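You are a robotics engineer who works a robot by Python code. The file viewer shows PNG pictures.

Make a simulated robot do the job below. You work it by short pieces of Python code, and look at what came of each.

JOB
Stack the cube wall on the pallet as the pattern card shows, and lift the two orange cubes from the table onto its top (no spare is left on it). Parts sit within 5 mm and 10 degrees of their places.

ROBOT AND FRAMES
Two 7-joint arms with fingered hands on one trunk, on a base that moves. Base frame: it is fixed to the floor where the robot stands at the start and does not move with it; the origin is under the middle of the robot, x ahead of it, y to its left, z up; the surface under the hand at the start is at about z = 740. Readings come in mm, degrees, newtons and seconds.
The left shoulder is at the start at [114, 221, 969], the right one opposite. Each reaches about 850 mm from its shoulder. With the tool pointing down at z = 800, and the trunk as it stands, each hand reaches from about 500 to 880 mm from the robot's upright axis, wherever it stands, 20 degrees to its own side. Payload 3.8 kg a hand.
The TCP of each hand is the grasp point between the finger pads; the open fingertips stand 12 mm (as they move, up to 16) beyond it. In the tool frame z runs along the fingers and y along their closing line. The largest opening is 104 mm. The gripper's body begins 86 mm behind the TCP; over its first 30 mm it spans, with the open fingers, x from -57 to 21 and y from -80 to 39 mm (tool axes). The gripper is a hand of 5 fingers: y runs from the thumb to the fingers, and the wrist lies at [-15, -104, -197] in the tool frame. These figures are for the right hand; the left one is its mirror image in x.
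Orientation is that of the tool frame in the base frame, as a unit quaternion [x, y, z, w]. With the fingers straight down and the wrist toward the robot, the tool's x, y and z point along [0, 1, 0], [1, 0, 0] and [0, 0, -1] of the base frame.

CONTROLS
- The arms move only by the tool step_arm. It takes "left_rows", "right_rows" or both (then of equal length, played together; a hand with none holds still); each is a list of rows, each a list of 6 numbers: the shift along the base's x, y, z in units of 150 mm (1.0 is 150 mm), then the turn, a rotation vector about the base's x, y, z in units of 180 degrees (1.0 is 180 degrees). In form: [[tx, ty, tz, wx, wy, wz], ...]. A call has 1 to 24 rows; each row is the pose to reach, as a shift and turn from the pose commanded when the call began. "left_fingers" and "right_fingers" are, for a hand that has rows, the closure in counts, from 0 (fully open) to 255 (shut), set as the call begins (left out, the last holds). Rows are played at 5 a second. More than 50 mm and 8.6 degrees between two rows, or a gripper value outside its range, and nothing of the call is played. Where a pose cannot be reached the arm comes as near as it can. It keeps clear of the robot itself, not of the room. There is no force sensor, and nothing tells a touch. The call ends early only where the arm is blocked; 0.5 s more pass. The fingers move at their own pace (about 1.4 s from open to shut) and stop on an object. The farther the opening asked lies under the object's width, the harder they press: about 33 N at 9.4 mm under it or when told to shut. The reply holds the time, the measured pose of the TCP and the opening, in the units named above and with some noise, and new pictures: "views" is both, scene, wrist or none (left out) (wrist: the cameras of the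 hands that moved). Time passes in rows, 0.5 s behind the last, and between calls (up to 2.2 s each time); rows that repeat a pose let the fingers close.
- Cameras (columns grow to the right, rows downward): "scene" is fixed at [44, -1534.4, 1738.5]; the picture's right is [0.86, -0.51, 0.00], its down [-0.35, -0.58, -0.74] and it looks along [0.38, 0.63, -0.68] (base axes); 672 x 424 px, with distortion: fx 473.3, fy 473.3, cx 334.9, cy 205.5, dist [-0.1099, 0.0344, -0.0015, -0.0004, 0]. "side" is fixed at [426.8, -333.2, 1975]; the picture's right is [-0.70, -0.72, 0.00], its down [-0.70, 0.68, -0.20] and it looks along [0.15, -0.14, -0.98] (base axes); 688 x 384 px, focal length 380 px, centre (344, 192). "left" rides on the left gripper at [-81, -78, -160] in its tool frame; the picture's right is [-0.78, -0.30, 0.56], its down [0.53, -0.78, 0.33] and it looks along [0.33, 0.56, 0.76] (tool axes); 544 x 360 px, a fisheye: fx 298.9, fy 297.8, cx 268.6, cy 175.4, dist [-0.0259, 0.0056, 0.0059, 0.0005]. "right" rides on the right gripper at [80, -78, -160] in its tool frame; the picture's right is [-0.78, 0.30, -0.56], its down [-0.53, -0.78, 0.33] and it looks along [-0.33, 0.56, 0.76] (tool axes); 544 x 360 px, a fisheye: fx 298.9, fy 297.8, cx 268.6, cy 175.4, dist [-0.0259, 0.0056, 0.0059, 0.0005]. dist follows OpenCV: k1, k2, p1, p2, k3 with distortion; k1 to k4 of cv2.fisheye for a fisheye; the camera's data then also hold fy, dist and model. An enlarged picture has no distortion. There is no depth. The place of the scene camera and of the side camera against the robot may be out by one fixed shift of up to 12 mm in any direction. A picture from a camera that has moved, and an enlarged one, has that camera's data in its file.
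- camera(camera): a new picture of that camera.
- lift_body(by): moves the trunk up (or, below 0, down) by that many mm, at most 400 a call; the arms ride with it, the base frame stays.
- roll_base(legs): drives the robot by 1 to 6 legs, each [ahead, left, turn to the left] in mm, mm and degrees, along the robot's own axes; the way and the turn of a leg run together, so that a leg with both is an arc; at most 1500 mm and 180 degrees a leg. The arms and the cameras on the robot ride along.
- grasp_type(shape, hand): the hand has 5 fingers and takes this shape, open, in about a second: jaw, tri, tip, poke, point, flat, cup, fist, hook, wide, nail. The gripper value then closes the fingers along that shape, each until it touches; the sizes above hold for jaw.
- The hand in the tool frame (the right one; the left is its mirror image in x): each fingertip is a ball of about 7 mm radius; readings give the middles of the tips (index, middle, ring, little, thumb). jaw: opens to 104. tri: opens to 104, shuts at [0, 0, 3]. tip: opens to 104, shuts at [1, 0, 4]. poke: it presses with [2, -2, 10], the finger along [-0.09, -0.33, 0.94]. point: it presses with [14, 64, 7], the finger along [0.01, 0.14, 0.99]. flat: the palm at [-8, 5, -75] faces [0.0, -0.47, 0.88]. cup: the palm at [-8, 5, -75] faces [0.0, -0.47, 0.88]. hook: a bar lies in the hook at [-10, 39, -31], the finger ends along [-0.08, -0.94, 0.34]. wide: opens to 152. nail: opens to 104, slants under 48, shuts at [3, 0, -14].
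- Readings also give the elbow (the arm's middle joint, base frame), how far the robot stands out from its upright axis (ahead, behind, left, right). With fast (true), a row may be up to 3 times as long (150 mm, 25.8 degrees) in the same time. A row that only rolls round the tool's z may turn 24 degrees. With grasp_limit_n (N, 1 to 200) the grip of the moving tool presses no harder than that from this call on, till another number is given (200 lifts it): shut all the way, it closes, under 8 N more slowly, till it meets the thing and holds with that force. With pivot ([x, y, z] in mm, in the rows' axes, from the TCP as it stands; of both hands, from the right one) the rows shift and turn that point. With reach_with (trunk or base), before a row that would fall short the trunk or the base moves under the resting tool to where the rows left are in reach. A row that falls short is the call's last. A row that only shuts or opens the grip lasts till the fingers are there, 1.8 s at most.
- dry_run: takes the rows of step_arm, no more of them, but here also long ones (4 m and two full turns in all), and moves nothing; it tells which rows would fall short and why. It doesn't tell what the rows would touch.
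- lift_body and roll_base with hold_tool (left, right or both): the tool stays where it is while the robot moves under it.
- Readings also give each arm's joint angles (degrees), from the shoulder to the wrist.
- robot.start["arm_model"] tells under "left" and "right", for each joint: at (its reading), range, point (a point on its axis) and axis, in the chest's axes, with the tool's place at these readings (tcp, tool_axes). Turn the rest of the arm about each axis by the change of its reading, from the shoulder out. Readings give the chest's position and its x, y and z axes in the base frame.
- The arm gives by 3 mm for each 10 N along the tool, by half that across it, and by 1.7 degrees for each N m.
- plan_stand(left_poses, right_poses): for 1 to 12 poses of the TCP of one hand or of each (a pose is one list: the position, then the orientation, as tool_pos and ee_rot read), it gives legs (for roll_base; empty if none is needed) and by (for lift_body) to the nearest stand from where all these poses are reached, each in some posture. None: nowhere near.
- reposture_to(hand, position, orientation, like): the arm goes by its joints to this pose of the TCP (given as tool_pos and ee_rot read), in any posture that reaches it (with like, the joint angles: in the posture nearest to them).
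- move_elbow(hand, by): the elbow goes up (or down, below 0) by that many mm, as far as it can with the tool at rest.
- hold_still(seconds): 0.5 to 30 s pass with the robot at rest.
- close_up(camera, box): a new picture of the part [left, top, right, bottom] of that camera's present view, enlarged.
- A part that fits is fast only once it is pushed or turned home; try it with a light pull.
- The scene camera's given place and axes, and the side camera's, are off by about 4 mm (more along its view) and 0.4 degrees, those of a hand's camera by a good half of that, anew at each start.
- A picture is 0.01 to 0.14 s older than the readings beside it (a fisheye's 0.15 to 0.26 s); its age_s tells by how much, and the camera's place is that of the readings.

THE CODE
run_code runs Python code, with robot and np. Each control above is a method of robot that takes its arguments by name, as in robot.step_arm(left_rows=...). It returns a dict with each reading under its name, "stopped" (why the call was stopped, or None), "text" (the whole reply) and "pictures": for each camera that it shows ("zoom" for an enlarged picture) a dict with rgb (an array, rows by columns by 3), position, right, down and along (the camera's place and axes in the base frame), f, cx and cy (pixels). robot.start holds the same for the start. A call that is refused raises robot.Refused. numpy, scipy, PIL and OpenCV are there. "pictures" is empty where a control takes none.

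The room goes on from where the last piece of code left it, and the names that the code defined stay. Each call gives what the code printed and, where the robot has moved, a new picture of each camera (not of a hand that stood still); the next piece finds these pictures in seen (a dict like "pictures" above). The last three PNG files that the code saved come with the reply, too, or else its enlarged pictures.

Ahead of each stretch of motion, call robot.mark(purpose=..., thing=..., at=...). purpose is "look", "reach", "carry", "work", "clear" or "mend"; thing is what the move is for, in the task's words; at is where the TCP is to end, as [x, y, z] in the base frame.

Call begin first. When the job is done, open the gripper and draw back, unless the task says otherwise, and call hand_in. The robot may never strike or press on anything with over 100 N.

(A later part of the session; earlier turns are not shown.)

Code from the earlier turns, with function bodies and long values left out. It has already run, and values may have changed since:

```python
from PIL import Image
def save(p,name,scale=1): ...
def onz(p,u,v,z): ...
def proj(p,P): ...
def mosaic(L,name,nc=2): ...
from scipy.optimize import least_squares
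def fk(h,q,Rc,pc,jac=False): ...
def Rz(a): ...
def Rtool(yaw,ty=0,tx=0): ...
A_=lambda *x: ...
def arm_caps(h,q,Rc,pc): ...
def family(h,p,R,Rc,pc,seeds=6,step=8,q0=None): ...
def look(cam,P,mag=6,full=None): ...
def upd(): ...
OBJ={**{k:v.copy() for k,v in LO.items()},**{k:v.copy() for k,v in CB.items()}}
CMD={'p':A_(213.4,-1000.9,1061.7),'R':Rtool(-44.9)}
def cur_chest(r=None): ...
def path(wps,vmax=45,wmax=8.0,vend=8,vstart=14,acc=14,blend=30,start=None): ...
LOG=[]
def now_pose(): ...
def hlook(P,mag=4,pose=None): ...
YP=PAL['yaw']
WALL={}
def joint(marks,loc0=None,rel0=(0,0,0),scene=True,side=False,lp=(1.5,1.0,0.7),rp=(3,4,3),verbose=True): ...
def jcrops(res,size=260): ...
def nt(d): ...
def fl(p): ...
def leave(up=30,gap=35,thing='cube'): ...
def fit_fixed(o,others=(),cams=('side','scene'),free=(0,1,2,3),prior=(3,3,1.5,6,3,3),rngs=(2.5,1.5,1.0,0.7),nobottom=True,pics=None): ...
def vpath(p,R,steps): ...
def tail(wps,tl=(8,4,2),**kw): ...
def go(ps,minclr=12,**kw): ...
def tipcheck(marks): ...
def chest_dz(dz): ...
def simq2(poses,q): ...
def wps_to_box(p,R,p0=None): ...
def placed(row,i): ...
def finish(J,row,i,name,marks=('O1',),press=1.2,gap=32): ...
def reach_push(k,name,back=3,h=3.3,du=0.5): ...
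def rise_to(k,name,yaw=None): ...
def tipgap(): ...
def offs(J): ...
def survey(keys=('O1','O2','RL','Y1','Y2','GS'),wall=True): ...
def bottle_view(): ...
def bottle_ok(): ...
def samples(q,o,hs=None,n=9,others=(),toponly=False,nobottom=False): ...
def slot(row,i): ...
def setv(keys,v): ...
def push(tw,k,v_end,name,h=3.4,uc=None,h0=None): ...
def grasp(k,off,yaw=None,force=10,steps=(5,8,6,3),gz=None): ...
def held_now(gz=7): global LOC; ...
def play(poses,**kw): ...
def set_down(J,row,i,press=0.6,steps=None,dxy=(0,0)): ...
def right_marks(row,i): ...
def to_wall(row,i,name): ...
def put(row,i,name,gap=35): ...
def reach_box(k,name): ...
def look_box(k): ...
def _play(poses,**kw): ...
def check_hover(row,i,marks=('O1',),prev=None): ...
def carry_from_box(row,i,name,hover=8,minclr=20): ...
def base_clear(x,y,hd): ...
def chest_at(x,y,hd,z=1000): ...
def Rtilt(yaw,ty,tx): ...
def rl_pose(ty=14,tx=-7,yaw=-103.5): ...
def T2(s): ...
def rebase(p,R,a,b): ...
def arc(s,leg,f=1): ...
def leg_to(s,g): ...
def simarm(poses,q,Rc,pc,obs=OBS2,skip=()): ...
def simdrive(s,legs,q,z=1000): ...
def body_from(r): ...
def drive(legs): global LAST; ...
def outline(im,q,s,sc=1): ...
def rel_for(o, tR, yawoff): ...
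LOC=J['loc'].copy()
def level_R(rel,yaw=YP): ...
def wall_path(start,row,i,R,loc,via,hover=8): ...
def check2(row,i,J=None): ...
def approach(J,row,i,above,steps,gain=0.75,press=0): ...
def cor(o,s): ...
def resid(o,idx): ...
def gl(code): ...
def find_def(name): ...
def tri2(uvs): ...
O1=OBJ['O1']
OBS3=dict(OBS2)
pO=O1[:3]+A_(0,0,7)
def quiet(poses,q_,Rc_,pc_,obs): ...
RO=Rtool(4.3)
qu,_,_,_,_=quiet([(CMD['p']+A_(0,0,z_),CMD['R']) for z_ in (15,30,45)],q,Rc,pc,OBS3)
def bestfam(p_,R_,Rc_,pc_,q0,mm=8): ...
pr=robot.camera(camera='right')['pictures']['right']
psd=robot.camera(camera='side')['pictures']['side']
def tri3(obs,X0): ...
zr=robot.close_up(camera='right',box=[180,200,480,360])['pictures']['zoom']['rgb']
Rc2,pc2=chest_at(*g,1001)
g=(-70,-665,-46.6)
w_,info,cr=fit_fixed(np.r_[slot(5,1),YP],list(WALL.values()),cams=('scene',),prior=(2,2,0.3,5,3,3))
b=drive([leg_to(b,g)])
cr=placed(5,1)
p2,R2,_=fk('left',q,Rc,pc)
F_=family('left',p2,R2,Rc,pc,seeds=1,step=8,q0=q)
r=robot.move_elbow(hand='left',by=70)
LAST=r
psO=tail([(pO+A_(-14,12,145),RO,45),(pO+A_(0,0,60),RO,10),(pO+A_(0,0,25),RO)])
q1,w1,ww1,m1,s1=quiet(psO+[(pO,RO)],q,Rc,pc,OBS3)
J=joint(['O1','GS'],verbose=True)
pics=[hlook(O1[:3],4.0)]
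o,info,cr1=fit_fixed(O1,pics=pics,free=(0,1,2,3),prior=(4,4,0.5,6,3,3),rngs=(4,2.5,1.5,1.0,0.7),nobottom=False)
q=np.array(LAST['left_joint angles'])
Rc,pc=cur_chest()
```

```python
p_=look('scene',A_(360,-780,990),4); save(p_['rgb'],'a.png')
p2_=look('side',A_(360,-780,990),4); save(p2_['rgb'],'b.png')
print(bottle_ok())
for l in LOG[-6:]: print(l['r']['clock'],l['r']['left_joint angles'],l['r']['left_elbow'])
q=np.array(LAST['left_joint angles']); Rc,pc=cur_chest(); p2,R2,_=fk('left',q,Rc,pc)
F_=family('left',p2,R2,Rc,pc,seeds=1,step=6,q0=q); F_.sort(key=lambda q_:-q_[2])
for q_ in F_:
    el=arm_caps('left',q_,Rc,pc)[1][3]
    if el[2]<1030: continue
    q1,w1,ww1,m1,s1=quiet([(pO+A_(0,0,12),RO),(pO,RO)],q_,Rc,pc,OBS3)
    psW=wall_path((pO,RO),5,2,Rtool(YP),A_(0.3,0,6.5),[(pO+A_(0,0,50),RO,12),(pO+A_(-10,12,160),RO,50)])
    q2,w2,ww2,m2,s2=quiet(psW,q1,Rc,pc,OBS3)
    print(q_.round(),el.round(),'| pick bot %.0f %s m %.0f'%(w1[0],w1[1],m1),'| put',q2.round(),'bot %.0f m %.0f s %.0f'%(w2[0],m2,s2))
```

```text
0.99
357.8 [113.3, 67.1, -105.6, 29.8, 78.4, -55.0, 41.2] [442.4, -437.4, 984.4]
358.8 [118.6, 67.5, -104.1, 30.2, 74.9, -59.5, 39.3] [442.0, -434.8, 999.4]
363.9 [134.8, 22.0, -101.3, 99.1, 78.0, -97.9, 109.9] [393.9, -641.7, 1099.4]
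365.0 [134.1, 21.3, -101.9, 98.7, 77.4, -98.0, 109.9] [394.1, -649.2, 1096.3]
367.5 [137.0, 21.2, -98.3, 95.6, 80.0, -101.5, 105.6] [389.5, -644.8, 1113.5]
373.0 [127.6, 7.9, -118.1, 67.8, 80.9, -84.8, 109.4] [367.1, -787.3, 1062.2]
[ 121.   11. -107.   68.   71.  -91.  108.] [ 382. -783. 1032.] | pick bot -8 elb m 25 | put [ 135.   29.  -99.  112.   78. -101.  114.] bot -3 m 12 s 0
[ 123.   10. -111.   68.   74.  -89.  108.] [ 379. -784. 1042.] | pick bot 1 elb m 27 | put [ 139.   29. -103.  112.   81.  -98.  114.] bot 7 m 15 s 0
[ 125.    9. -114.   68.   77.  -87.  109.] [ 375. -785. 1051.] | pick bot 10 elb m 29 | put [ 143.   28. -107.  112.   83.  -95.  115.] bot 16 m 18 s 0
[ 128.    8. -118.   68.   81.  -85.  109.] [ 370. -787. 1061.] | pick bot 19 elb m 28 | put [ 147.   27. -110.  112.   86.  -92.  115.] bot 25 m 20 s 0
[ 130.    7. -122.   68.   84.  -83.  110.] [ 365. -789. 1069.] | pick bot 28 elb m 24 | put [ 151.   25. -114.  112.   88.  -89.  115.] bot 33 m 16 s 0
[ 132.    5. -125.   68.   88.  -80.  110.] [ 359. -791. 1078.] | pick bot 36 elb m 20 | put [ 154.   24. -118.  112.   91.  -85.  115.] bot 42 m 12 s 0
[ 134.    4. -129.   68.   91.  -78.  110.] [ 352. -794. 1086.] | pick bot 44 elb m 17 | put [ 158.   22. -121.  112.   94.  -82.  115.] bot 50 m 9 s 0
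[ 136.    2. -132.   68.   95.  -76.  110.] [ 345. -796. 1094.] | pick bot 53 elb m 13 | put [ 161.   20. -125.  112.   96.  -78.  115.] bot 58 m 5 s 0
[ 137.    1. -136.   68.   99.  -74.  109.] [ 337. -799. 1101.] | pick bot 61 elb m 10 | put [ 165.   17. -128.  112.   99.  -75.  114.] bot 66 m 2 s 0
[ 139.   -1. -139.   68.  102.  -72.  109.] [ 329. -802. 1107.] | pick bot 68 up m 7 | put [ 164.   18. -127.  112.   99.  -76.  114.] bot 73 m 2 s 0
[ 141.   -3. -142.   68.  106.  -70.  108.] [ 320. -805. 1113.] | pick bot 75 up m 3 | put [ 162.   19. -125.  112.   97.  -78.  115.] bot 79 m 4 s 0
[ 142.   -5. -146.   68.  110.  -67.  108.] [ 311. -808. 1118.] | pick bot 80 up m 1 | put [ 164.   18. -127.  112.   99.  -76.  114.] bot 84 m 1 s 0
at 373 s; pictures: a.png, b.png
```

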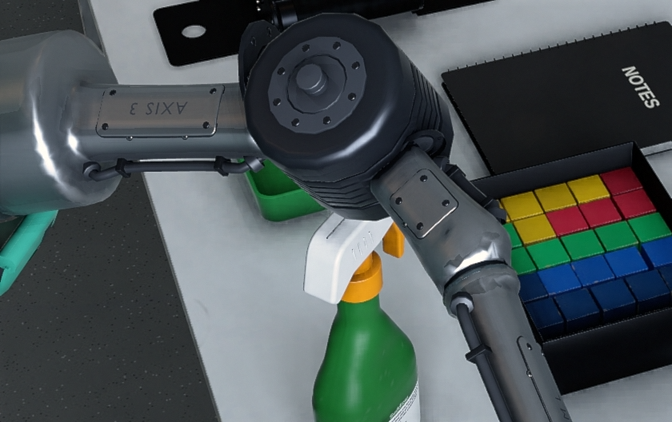

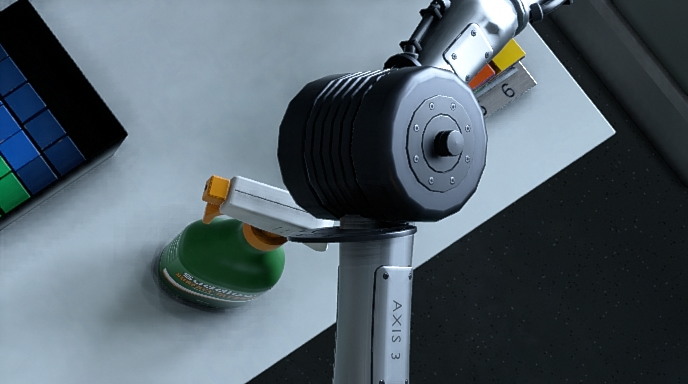

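```python
robot.mark(purpose='reach',thing='last orange cube',at=fl(pO))
r=robot.move_elbow(hand='left',by=38); LAST=r; print(r['stopped'],r['left_elbow'],r['left_joint angles'],A_(*r['left_tool_pos'])-CMD['p'])
J=joint(['O1','GS'],verbose=True)
off=0.7*(J['tp']-CMD['p'])
assert r['left_elbow'][2]>1085 and np.abs(off).max()<3 and J['info'][0][1]>30
OBJ['O1'][3]=3.8
grasp('O1',off,yaw=3.6,steps=(5,9,7,3))
print(LAST['left_elbow'],bottle_ok())
q=np.array(LAST['left_joint angles']); Rc,pc=cur_chest(); pa=CMD['p'].copy(); Ra=CMD['R'].copy()
psW=wall_path(None,5,2,Rtool(YP),LOC,[(pa+A_(0,0,50),Ra,12),(pa+A_(-10,12,165),Ra,50)])
print(quiet(psW,q,Rc,pc,OBS3)); print([p_.round() for p_,_ in psW])
save(look('scene',A_(360,-780,990),4)['rgb'],'a.png')
```

```text
None [343.9, -796.6, 1094.9] [134.6, 2.0, -132.4, 67.1, 94.8, -75.8, 109.7] [ 0.1 -0.8 -1. ]
tool-cmd [-1.1  1.6 -0.3] (vs readings [-1.1  2.1  0.8] ) rot [0.  0.5 0.2] [('O1', 54, 0.11), ('GS', 37, 0.04)]
t 375.4 cmd [  453.7 -1115.2   761.8] err [ 1.4  1.7 -0.8] [-0.   0.3  0.2] gap 35.7 q [ 130    4 -128   67   88  -77  111] chz 1002.2 clr 40 elb
t 376.6 cmd [  453.7 -1115.2   761.8] err [ 1.3  1.6 -0.7] [-0.   0.3  0.2] gap 21.3 q [ 130    4 -128   67   88  -77  111] chz 1002.1 clr 40 elb
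  in hand [ 0.8 -1.1  5.9] [-1.3 -0.5  1.6] [('left', 52, 0.09)]
  tipgap [22.3 -1.2]
[353.4, -799.0, 1067.6] 0.99
(array([ 155.9,   22.7, -120. ,  112.2,   92. ,  -83.1,  115.1]), (np.float64(47.1679700906497), 'elb', 'head', 0), (np.float64(53.50671791562921), 'wr', 'wall', 0), np.float64(10.652985066571148), np.float64(0.2846010630680097))
[array([  454., -1115.,   775.]), array([  454., -1115.,   800.]), array([  452., -1113.,   835.]), array([  448., -1108.,   881.]), array([  434., -1093.,   921.]), array([  405., -1061.,   934.]), array([  374., -1028.,   939.]), array([  350., -1003.,   934.]), array([  345., -1002.,   911.]), array([  345., -1002.,   897.]), array([  345., -1002.,   889.]), array([  345., -1002.,   885.]), array([  345., -1002.,   883.])]
at 377 s; pictures: scene, left, side, a.png
```

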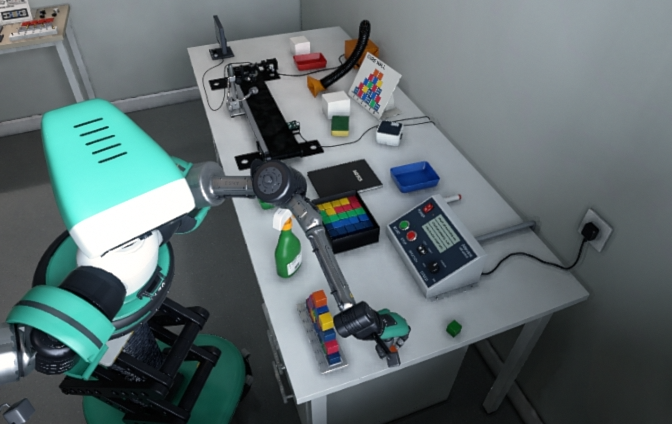

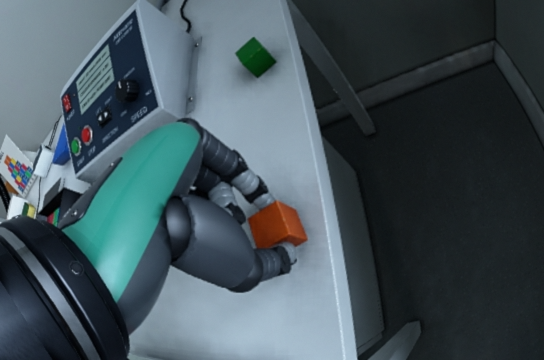

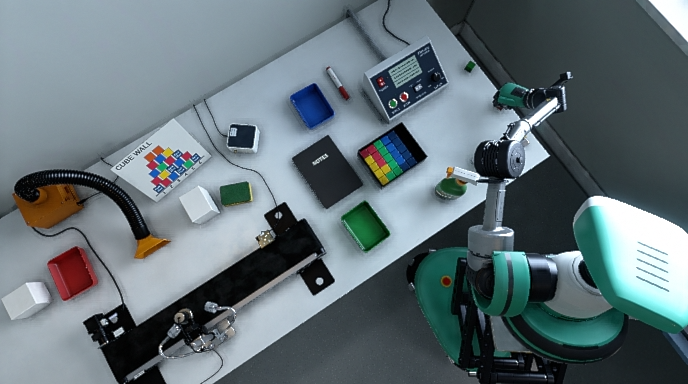

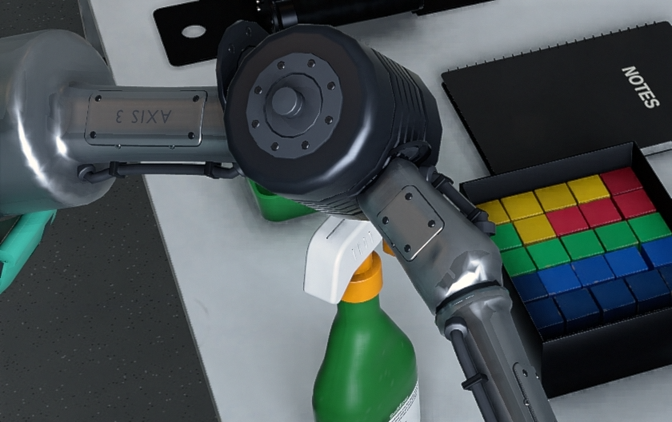

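```python
REL=A_(-1,-0.5,1.3); loc=A_(0.8,-0.9,5.9); R=Rtool(YP+0.8)
t=slot(5,2)+A_(0,0,9)-R@loc+Rz(YP)@A_(0,-2.0,0)
psW=tail([(pa+A_(0,0,50),Ra,12),(pa+A_(-10,12,165),Ra,50),(t+A_(4,-6,62),R,38),(t+A_(0,0,32),R,6),(t,R)],tl=(10,8,4,2),vstart=8,vend=12)
print([p_.round() for p_,_ in psW])
robot.mark(purpose='carry',thing='orange cube to the top row, right place',at=fl(slot(5,2)-R@loc))
try: go(psW,minclr=30)
except RuntimeError as e_:
    print('ERR',e_)
    if str(e_)!='short': raise
J=joint(['GS','4.3','3.4','2.5'],LOC,REL,lp=(1.5,1.0,1.2),verbose=True); print('cube-slot',nt(J['o'][:3]-slot(5,2)),J['o'][3]-YP,J['o'][4:])
mosaic(jcrops(J),'a.png',6); save(look('scene',slot(5,2))['rgb'],'b.png')
```

```text
[array([  454., -1115.,   770.]), array([  454., -1115.,   790.]), array([  453., -1114.,   821.]), array([  449., -1110.,   865.]), array([  440., -1100.,   911.]), array([  411., -1071.,   934.]), array([  377., -1038.,   940.]), array([  352., -1013.,   940.]), array([  345., -1005.,   920.]), array([  345., -1004.,   908.]), array([  345., -1004.,   898.]), array([  345., -1004.,   890.]), array([  345., -1004.,   886.]), array([  345., -1004.,   884.])]
go 14 rows, clr 45 elb head row 0 margin 11
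t 379.7 cmd [  344.7 -1004.3   884.3] err [-0.4 -0.6  0.3] [-0.2  0.3  0.5] gap 21.3 q [ 145   27 -108  111   85  -94  115] chz 998.2 clr 103 elb
tool-cmd [0.2 0.3 0.5] (vs readings [1.1 0.6 0. ] ) rot [-0.1  0.3  0.5] loc [ 0.8 -0.6  6.3] rel [-0.3 -0.2  0.9] cube [  344.5 -1003.2   878.5   -10.8    -0.4    -0. ] [('GS', 59, 0.07), ('4.3', 32, 0.09), ('3.4', 32, 0.26), ('2.5', 31, 0.12), ('left', 46, 0.13), ('scene', 61, 0.14)]
cube-slot [ 0.5 -1.7  9.1] 0.3429368534116879 [-0.4 -0. ]
at 380 s; pictures: scene, left, side, a.png, b.png
```

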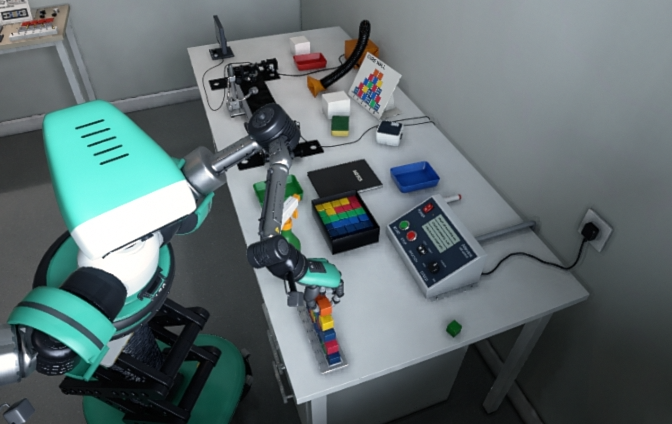

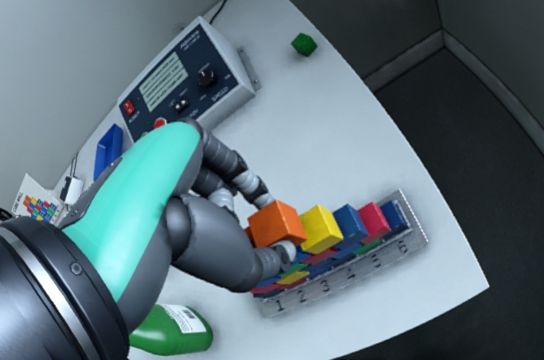

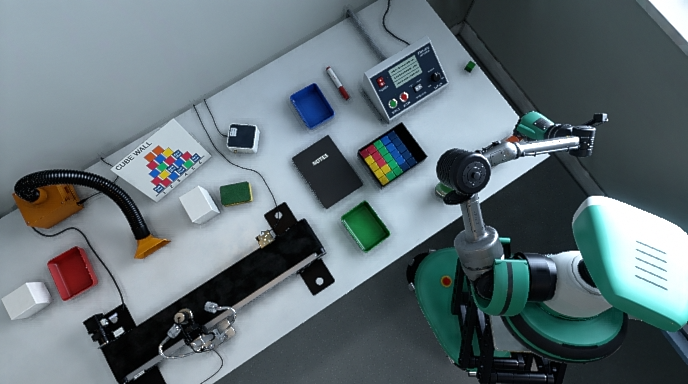

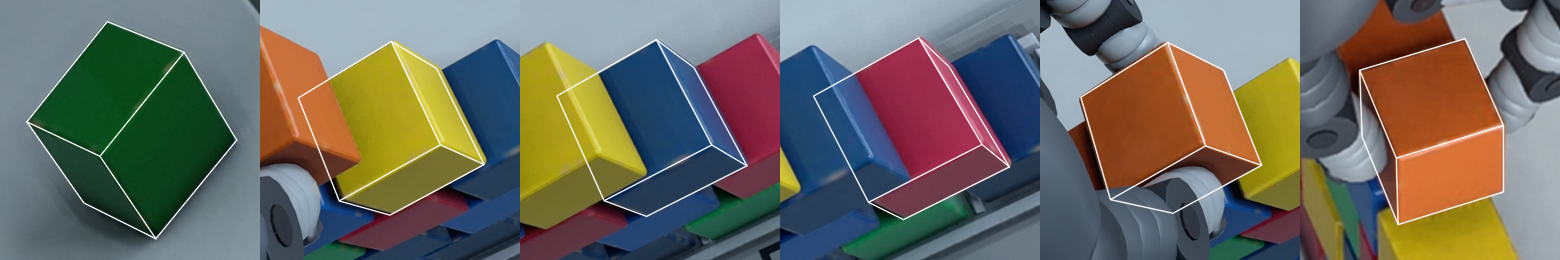

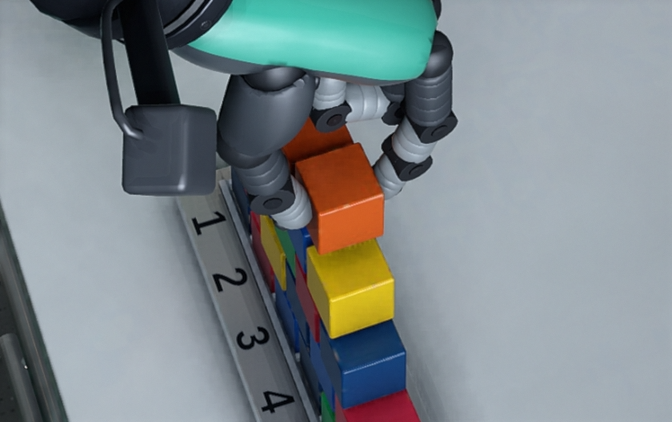

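```python
approach(J,5,2,0,(2,3,2.2,1.3,0.6),press=1.0)
J=joint(['GS','4.3','3.4','2.5'],J['loc'],J['rel'],lp=(1.5,1.0,1.2),verbose=True); print('cube-slot',nt(J['o'][:3]-slot(5,2)),J['o'][3]-YP,J['o'][4:])
mosaic(jcrops(J),'a.png',6)
q=np.array(LAST['left_joint angles']); Rc,pc=cur_chest(); pa=CMD['p'].copy(); Ra=CMD['R'].copy()
for end,yw in ((A_(470,-1010,1010),-35),(A_(500,-960,1020),-45),(A_(440,-1080,1020),-40)):
    psC=path([(pa+A_(0,0,60),Ra,25),(end,Rtool(yw))],vstart=6,acc=9,vend=10)
    print(end,len(psC),quiet(psC,q,Rc,pc,OBS3))
```

```text
t 380.9 cmd [  344.7 -1002.5   874.2] err [ 0.2 -0.4  0.4] [0.1 0.1 0.2] gap 21.3 q [ 144   27 -109  112   84  -93  116] chz 1002.1 clr 104 elb
tool-cmd [ 0.2 -1.1  1.4] (vs readings [ 0.1 -0.1  1.1] ) rot [0.1 0.2 0.3] loc [ 0.2 -1.4  4.5] rel [-0.3  0.2  1.1] cube [  343.5 -1003.1   871.1   -11.3     0.6     0. ] [('GS', 56, 0.07), ('4.3', 32, 0.19), ('3.4', 32, 0.22), ('2.5', 29, 0.14), ('left', 46, 0.07), ('scene', 62, 0.08)]
cube-slot [-0.5 -1.9  1.7] -0.21688903353743605 [0.6 0. ]
[  470. -1010.  1010.] 9 (array([ 147.9,   39.9, -102.9,   92.7,   86.3,  -83.4,   62.6]), (np.float64(105.32753631732521), 'elb', 'head', 0), (np.float64(99.50586824206783), 'wr', 'wall', 0), np.float64(19.311133368914696), np.float64(0.2512745051289775))
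[ 500. -960. 1020.] 10 (array([ 149.1,   51.4, -101.7,   96.6,   89.5,  -80.5,   46.4]), (np.float64(105.39053005863542), 'elb', 'head', 0), (np.float64(99.6553816616171), 'wr', 'wall', 0), np.float64(19.24505175179432), np.float64(0.22910084698888644))
[  440. -1080.  1020.] 10 (array([ 144.6,   26.8, -100.4,   79.7,   87.7,  -81.5,   58.6]), (np.float64(105.13244457937225), 'elb', 'head', 0), (np.float64(99.04316247327722), 'wr', 'wall', 0), np.float64(19.21633390322357), np.float64(0.2672112080526779))
at 381 s; pictures: scene, left, side, a.png
```

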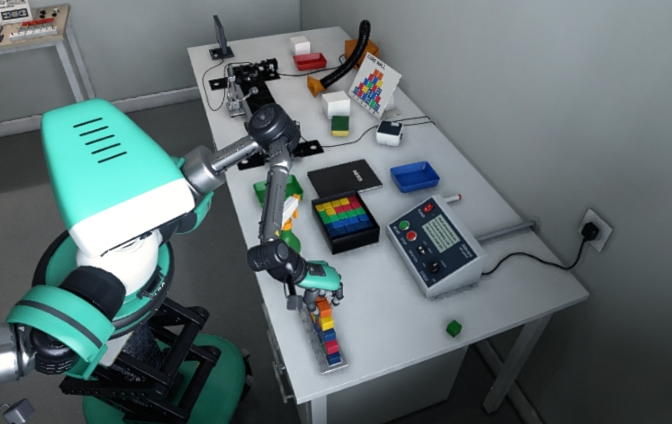

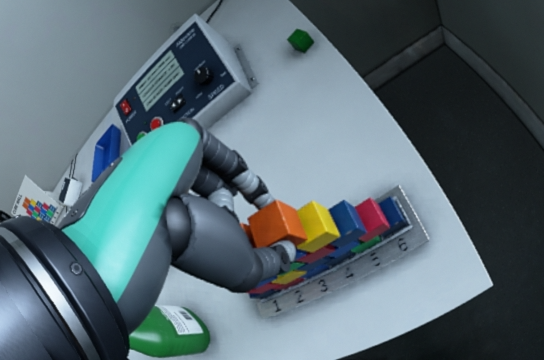

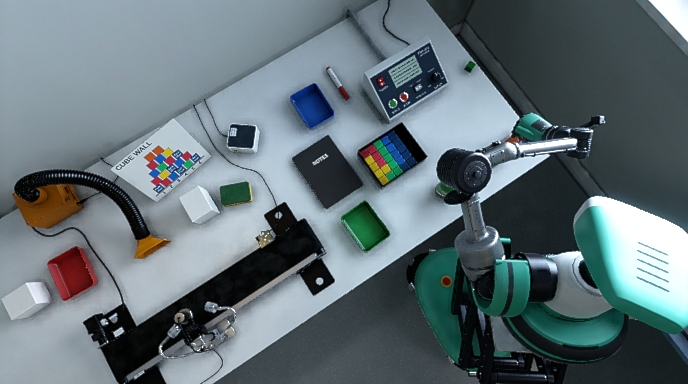

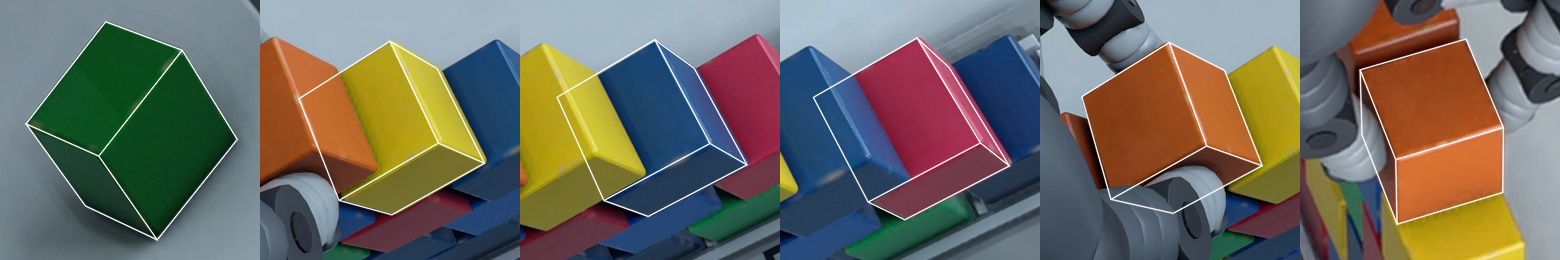

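```python
for lp_,sd in (((0.6,0.6,0.3),False),((1.5,1.0,0.7),True)):
    J2=joint(['GS','4.3','3.4','2.5'],A_(0.8,-0.8,6.1),J['rel'],lp=lp_,side=sd,verbose=True); print('cube-slot',nt(J2['o'][:3]-slot(5,2)),J2['o'][3]-YP,J2['o'][4:])
save(look('scene',slot(5,2))['rgb'],'a.png'); save(look('left',slot(5,2)-A_(8,8,10),6)['rgb'],'b.png'); mosaic(jcrops(J2)[-3:],'c.png',3)
```

```text
tool-cmd [-0.1 -1.1  1.7] (vs readings [-0.1 -0.   1.4] ) rot [0.2 0.3 0.3] loc [ 0.7 -0.8  5.8] rel [-0.4  0.1  1.5] cube [  343.9 -1002.7   870.2   -11.7     0.5    -0.1] [('GS', 55, 0.06), ('4.3', 34, 0.16), ('3.4', 32, 0.3), ('2.5', 26, 0.13), ('left', 51, 0.07), ('scene', 57, 0.11)]
cube-slot [-0.3 -1.3  0.8] -0.6109650642109177 [ 0.5 -0.1]
tool-cmd [ 0.1 -1.2  1.5] (vs readings [ 0.1 -0.1  1.2] ) rot [0.2 0.2 0.3] loc [ 0.3 -1.3  4.8] rel [-0.3  0.4  1. ] cube [  343.5 -1003.1   870.9   -11.3     0.7    -0. ] [('GS', 59, 0.08), ('4.3', 30, 0.17), ('3.4', 33, 0.23), ('2.5', 33, 0.13), ('left', 48, 0.1), ('scene', 61, 0.12), ('side', 0, None)]
cube-slot [-0.5 -1.8  1.5] -0.1556678005976373 [ 0.7 -0. ]
at 381 s; pictures: a.png, b.png, c.png
```

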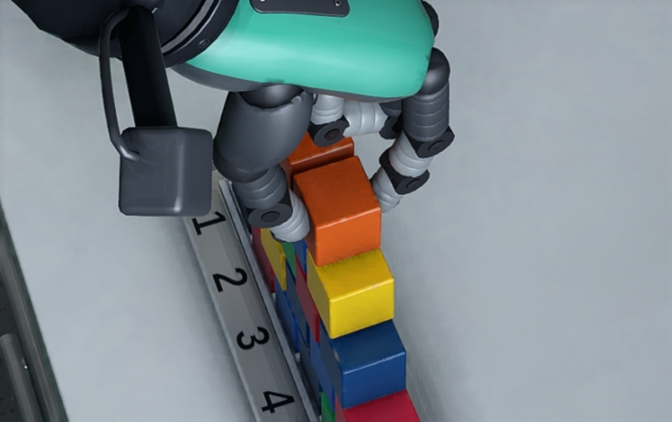

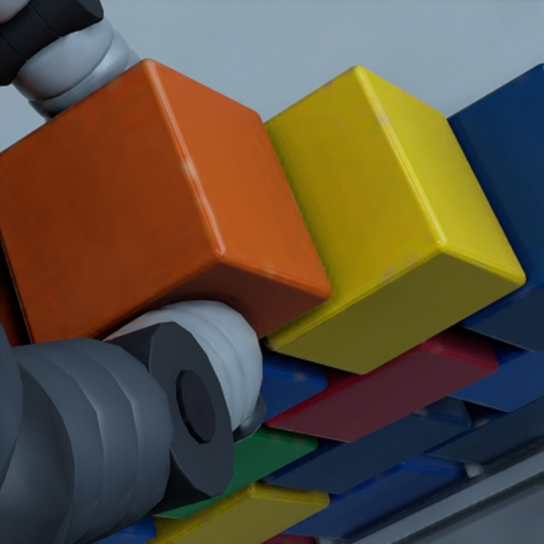

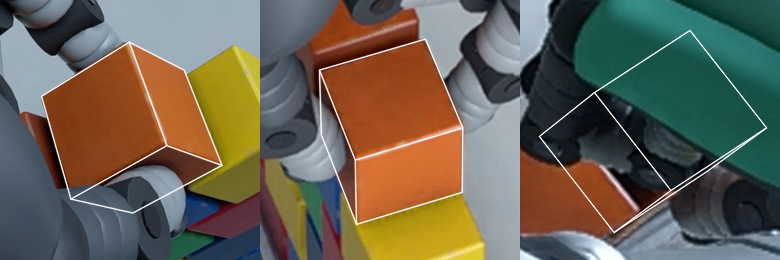

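```python
play(vpath(CMD['p']+Rz(YP)@A_(0.2,0.9,-1.7),CMD['R'],[1,1]))
J=joint(['GS','4.3','3.4','2.5'],A_(0.7,-0.8,5.8),J['rel'],lp=(0.8,0.8,0.5),verbose=True); print('cube-slot',nt(J['o'][:3]-slot(5,2)),J['o'][3]-YP,J['o'][4:])
save(look('left',slot(5,2)-A_(8,8,10),6)['rgb'],'a.png')
```

```text
t 381.5 cmd [  345.  -1001.6   872.5] err [ 0.4 -0.6 -0.1] [-0.1  0.   0.2] gap 21.4 q [ 144   27 -110  112   84  -93  116] chz 1002.2 clr 103 elb
tool-cmd [ 0.5 -0.7  0.6] (vs readings [0.4 0.1 0.6] ) rot [-0.   0.2  0.3] loc [ 0.8 -0.6  5.5] rel [-1.1  0.8  1.6] cube [  345.1 -1001.4   867.7   -11.8     1.     -0.9] [('GS', 54, 0.06), ('4.3', 34, 0.4), ('3.4', 33, 0.19), ('2.5', 28, 0.2), ('left', 51, 0.12), ('scene', 58, 0.11)]
cube-slot [ 0.7  0.1 -1.7] -0.6858349776307033 [ 1.  -0.9]
at 382 s; pictures: scene, side, a.png
```

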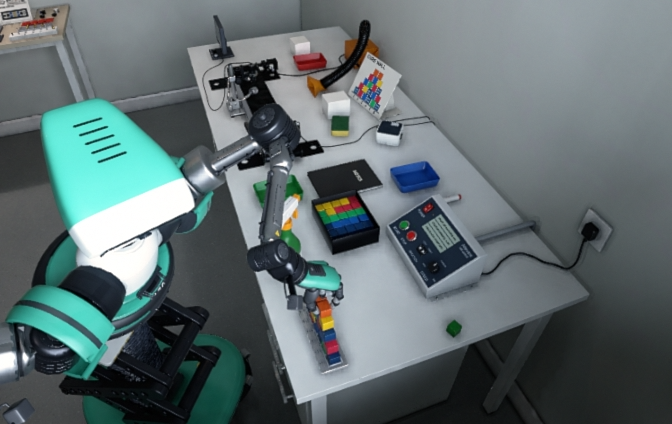

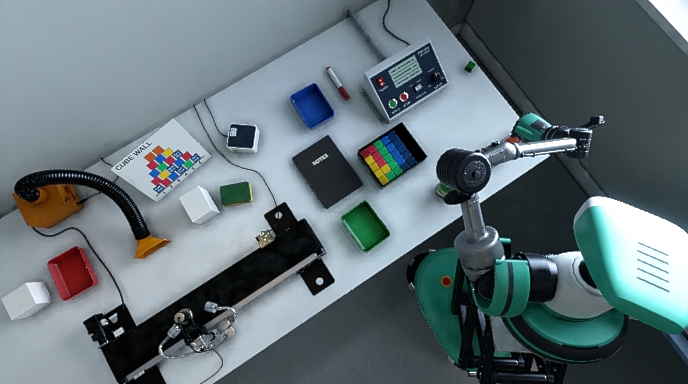

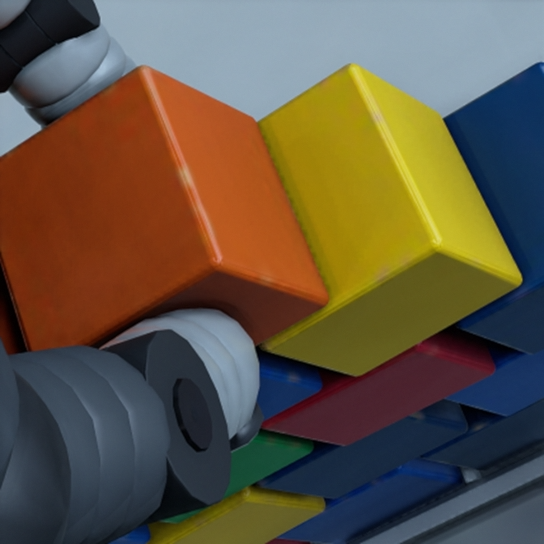

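```python
leave(up=45,gap=35,thing='orange cube in the top row, right place'); CMD['gap']=35
end=A_(540,-830,1040); q=np.array(LAST['left_joint angles']); Rc,pc=cur_chest()
psC=path([(CMD['p']+A_(12,0,45),CMD['R'],35),(end,Rtool(-35))],vstart=20,vend=10)
res_=quiet(psC,q,Rc,pc,OBS3); print(len(psC),res_); assert res_[1][0]>60 and res_[4]<1
robot.mark(purpose='clear',thing='cube wall',at=fl(end))
try: play(psC,gap=104)
except RuntimeError as e_:
    print('ERR',e_)
    if str(e_)!='short': raise
WALL['5.2']=np.r_[slot(5,2),YP]
cr=placed(5,2)+placed(5,1)
survey(); print(bottle_ok())
save(look('scene',slot(3,2)*0.5+slot(3,3)*0.5,4.2)['rgb'],'a.png'); save(look('side',slot(3,2)*0.5+slot(3,3)*0.5,6)['rgb'],'b.png'); mosaic(cr,'c.png',4)
```

```text
t 384.1 cmd [  345.  -1001.6   917.5] err [ 2.4 -0.4  0.4] [0.1 0.1 0.2] gap 35.4 q [ 146   28 -106  109   87  -97  111] chz 1002.0 clr 117 elb
9 (array([ 157.3,   70. , -101.9,  105.1,   87.4,  -91.3,   44. ]), (np.float64(122.41219433149149), 'elb', 'head', 0), (np.float64(150.6669645190502), 'wr', 'wall', 0), np.float64(12.698238900921325), np.float64(0.14426438165112154))
t 386.4 cmd [ 540. -830. 1040.] err [1.6 1.2 0.8] [0.2 0.5 0. ] gap 98.0 q [151  70 -94 104  86 -94  43] chz 1001.1 clr 169 fing
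placed 5.2 [ 0.3 -0.3 -0.6] yaw 1.0 [(27, 0.28), (52, 0.13)]
placed 5.1 [-0.3 -0.1 -0.5] yaw 1.2 [(35, 0.06), (50, 0.12)]
GS shift [0.1 0.1] [(33, 0.17), (49, 0.1)] | 
1.1 [-0.1 -0.2 -0.8] yaw 1.3 [(21, 0.18), (19, 0.11)]
1.2 [-0.6 -0.8  0.2] yaw 4.1 [(0, None), (17, 0.1)]
1.3 [-0.4 -0.5  0.1] yaw 0.1 [(0, None), (19, 0.08)]
1.4 [ 0.1 -0.8  0.2] yaw 1.4 [(0, None), (18, 0.06)]
1.5 [0.5 4.2 0.2] yaw 0.1 [(0, None), (18, 0.03)]
1.6 [0.9 0.5 0.2] yaw -0.6 [(0, None), (37, 0.11)]
2.1 [-0.1  0.3  0. ] yaw 1.4 [(24, 0.07), (20, 0.05)]
2.2 [0.3 2.5 0.1] yaw 5.4 [(0, None), (15, 0.11)]
2.3 [0.7 0.9 0.7] yaw 3.1 [(0, None), (12, 0.05)]
2.4 [ 0.1 -1.1 -0.1] yaw 3.0 [(0, None), (12, 0.06)]
2.5 [-0.1 -0.6 -0.1] yaw 1.0 [(0, None), (40, 0.14)]
3.1 [-0.   0.6 -0.1] yaw 0.9 [(24, 0.04), (13, 0.08)]
3.2 [ 0.7  0.7 -0.1] yaw 1.3 [(11, 0.26), (14, 0.05)]
3.3 [-0.5 -1.4 -0.1] yaw 2.9 [(0, None), (17, 0.06)]
3.4 [-0.4  0.3 -0.1] yaw 1.0 [(0, None), (40, 0.08)]
4.1 [-1.5 -0.2 -0.5] yaw 1.1 [(17, 0.2), (21, 0.06)]
4.2 [ 0.2 -0.2 -0.2] yaw 2.5 [(0, None), (20, 0.05)]
4.3 [-0.1  0.7 -0.7] yaw 1.6 [(0, None), (42, 0.14)]
5.1 [-0.2 -0.1 -0.4] yaw 1.1 [(35, 0.07), (48, 0.13)]
5.2 [ 0.3 -0.3 -0.6] yaw 1.0 [(32, 0.27), (52, 0.13)]
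0.99
at 386 s; pictures: scene, left, side, a.png, b.png, c.png
```

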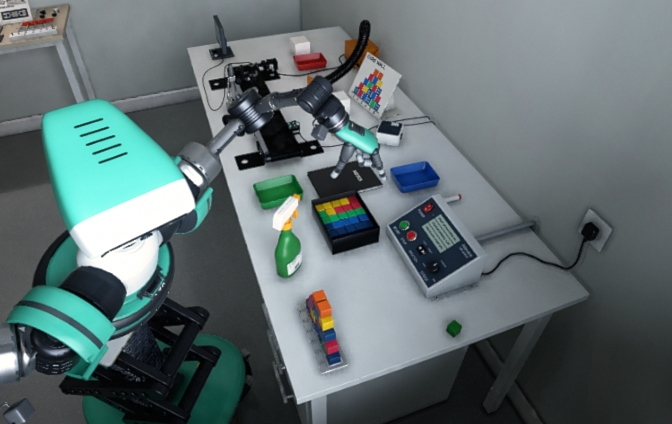

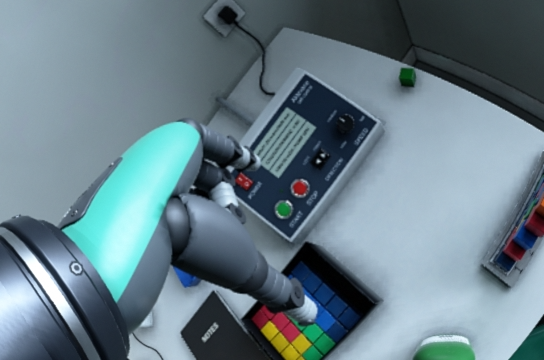

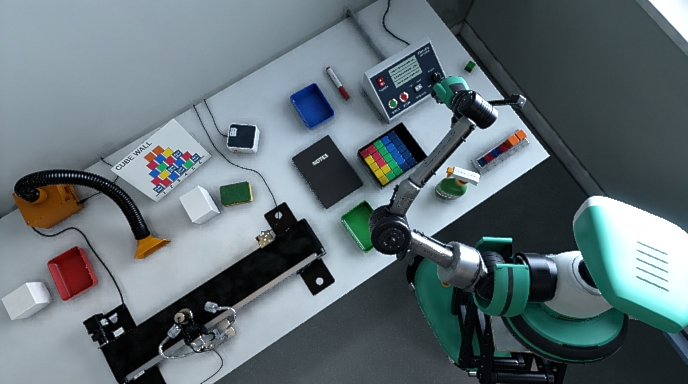

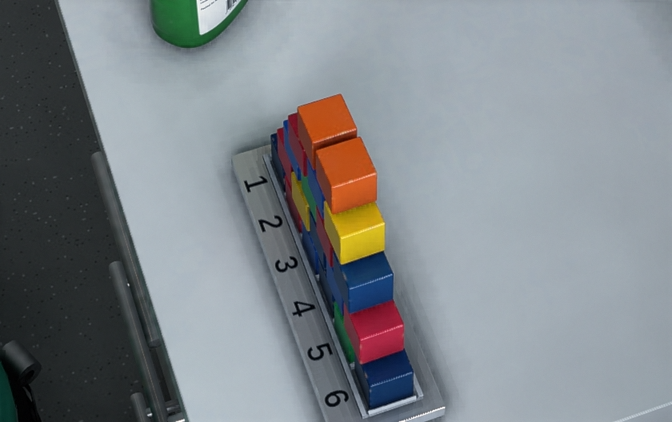

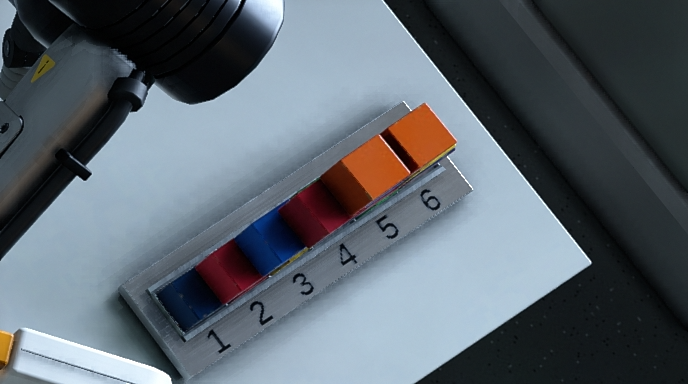

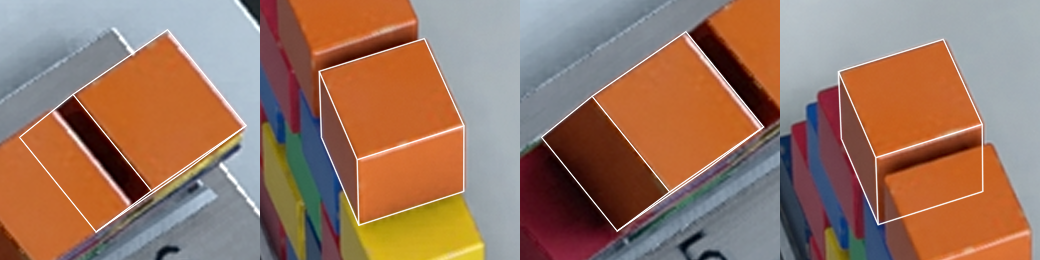

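```python
for k_ in ('1.5','2.2','1.2'):
    row_,i_=map(int,k_.split('.')); print(k_,'when placed',nt(WALL[k_][:3]-slot(row_,i_)),round(WALL[k_][3]-YP,1))
ims=[]
for (p_,kk),(q_,o_) in zip(J['items'],J['geo']):
    if kk in ('2.5','3.4',None) and p_['cam']=='left':
        objs=[np.r_[slot(r_,i_),YP] for r_,i_ in ((1,3),(1,4),(1,5),(1,6),(2,2),(2,3),(2,4))]
        im=Image.fromarray((255*(p_['rgb']/255.)**0.6).astype(np.uint8)) if 'Image' in globals() else None
        a_=np.ascontiguousarray((255*(p_['rgb']/255.)**0.6).astype(np.uint8))
        import cv2
        for o3 in objs:
            C_=np.array([o3[:3]+Rz(YP)@A_(-13,y_,z_) for y_,z_ in ((13,13),(-13,13),(-13,-13),(13,-13))])
            cv2.polylines(a_,[np.round(proj(q_,C_)*16).astype(np.int32)],True,(255,255,255),1,cv2.LINE_AA,4)
        ims.append(a_)
save(np.hstack(ims),'a.png')
s0=robot.start['pictures']['scene']['rgb']; s1_=robot.camera(camera='scene')['pictures']['scene']['rgb']
d0=robot.start['pictures']['side']['rgb']; d1=robot.camera(camera='side')['pictures']['side']['rgb']
save(np.hstack([s0,s1_]),'b.png'); save(np.hstack([d0,d1]),'c.png')
```

```text
1.5 when placed [-0.6  0.5  0.2] 0.5
2.2 when placed [-1.1 -1.1  0.1] 2.6
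1.2 when placed [-0.7  0.3  0.2] 0.9
at 386 s; pictures: a.png, b.png, c.png
```

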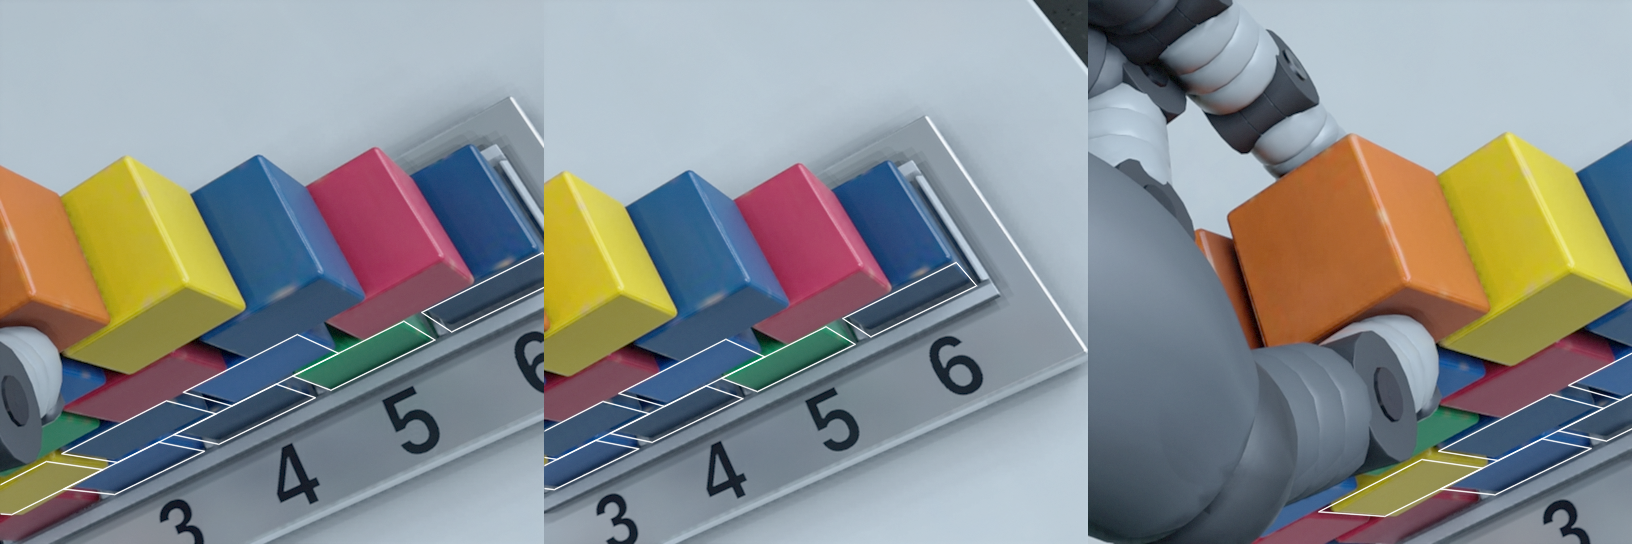

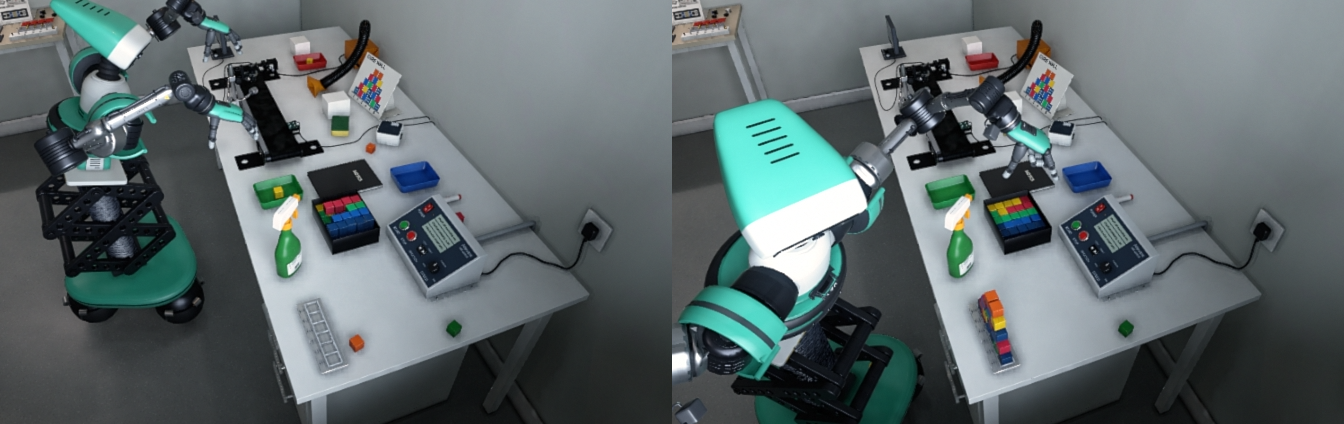

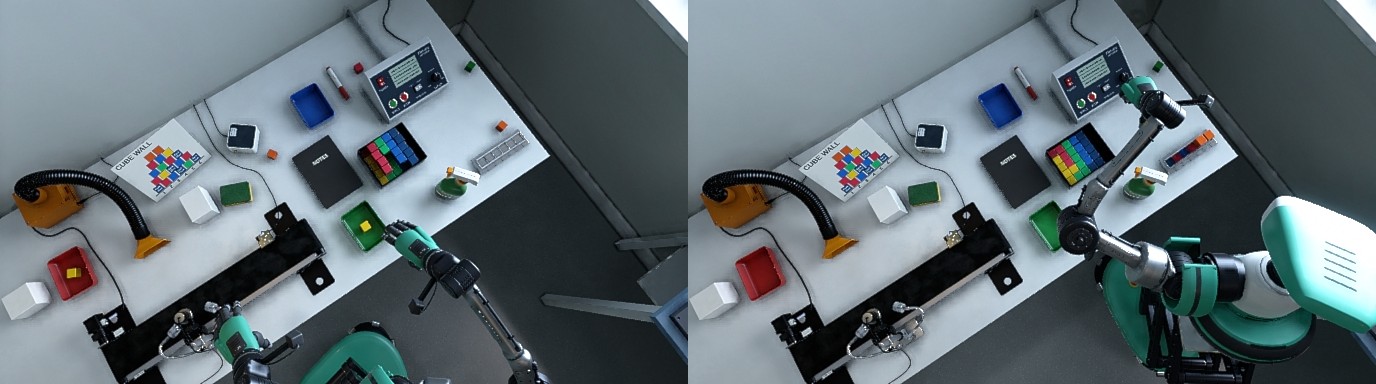

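Request:
hand_in()

```text
Handed in.
```

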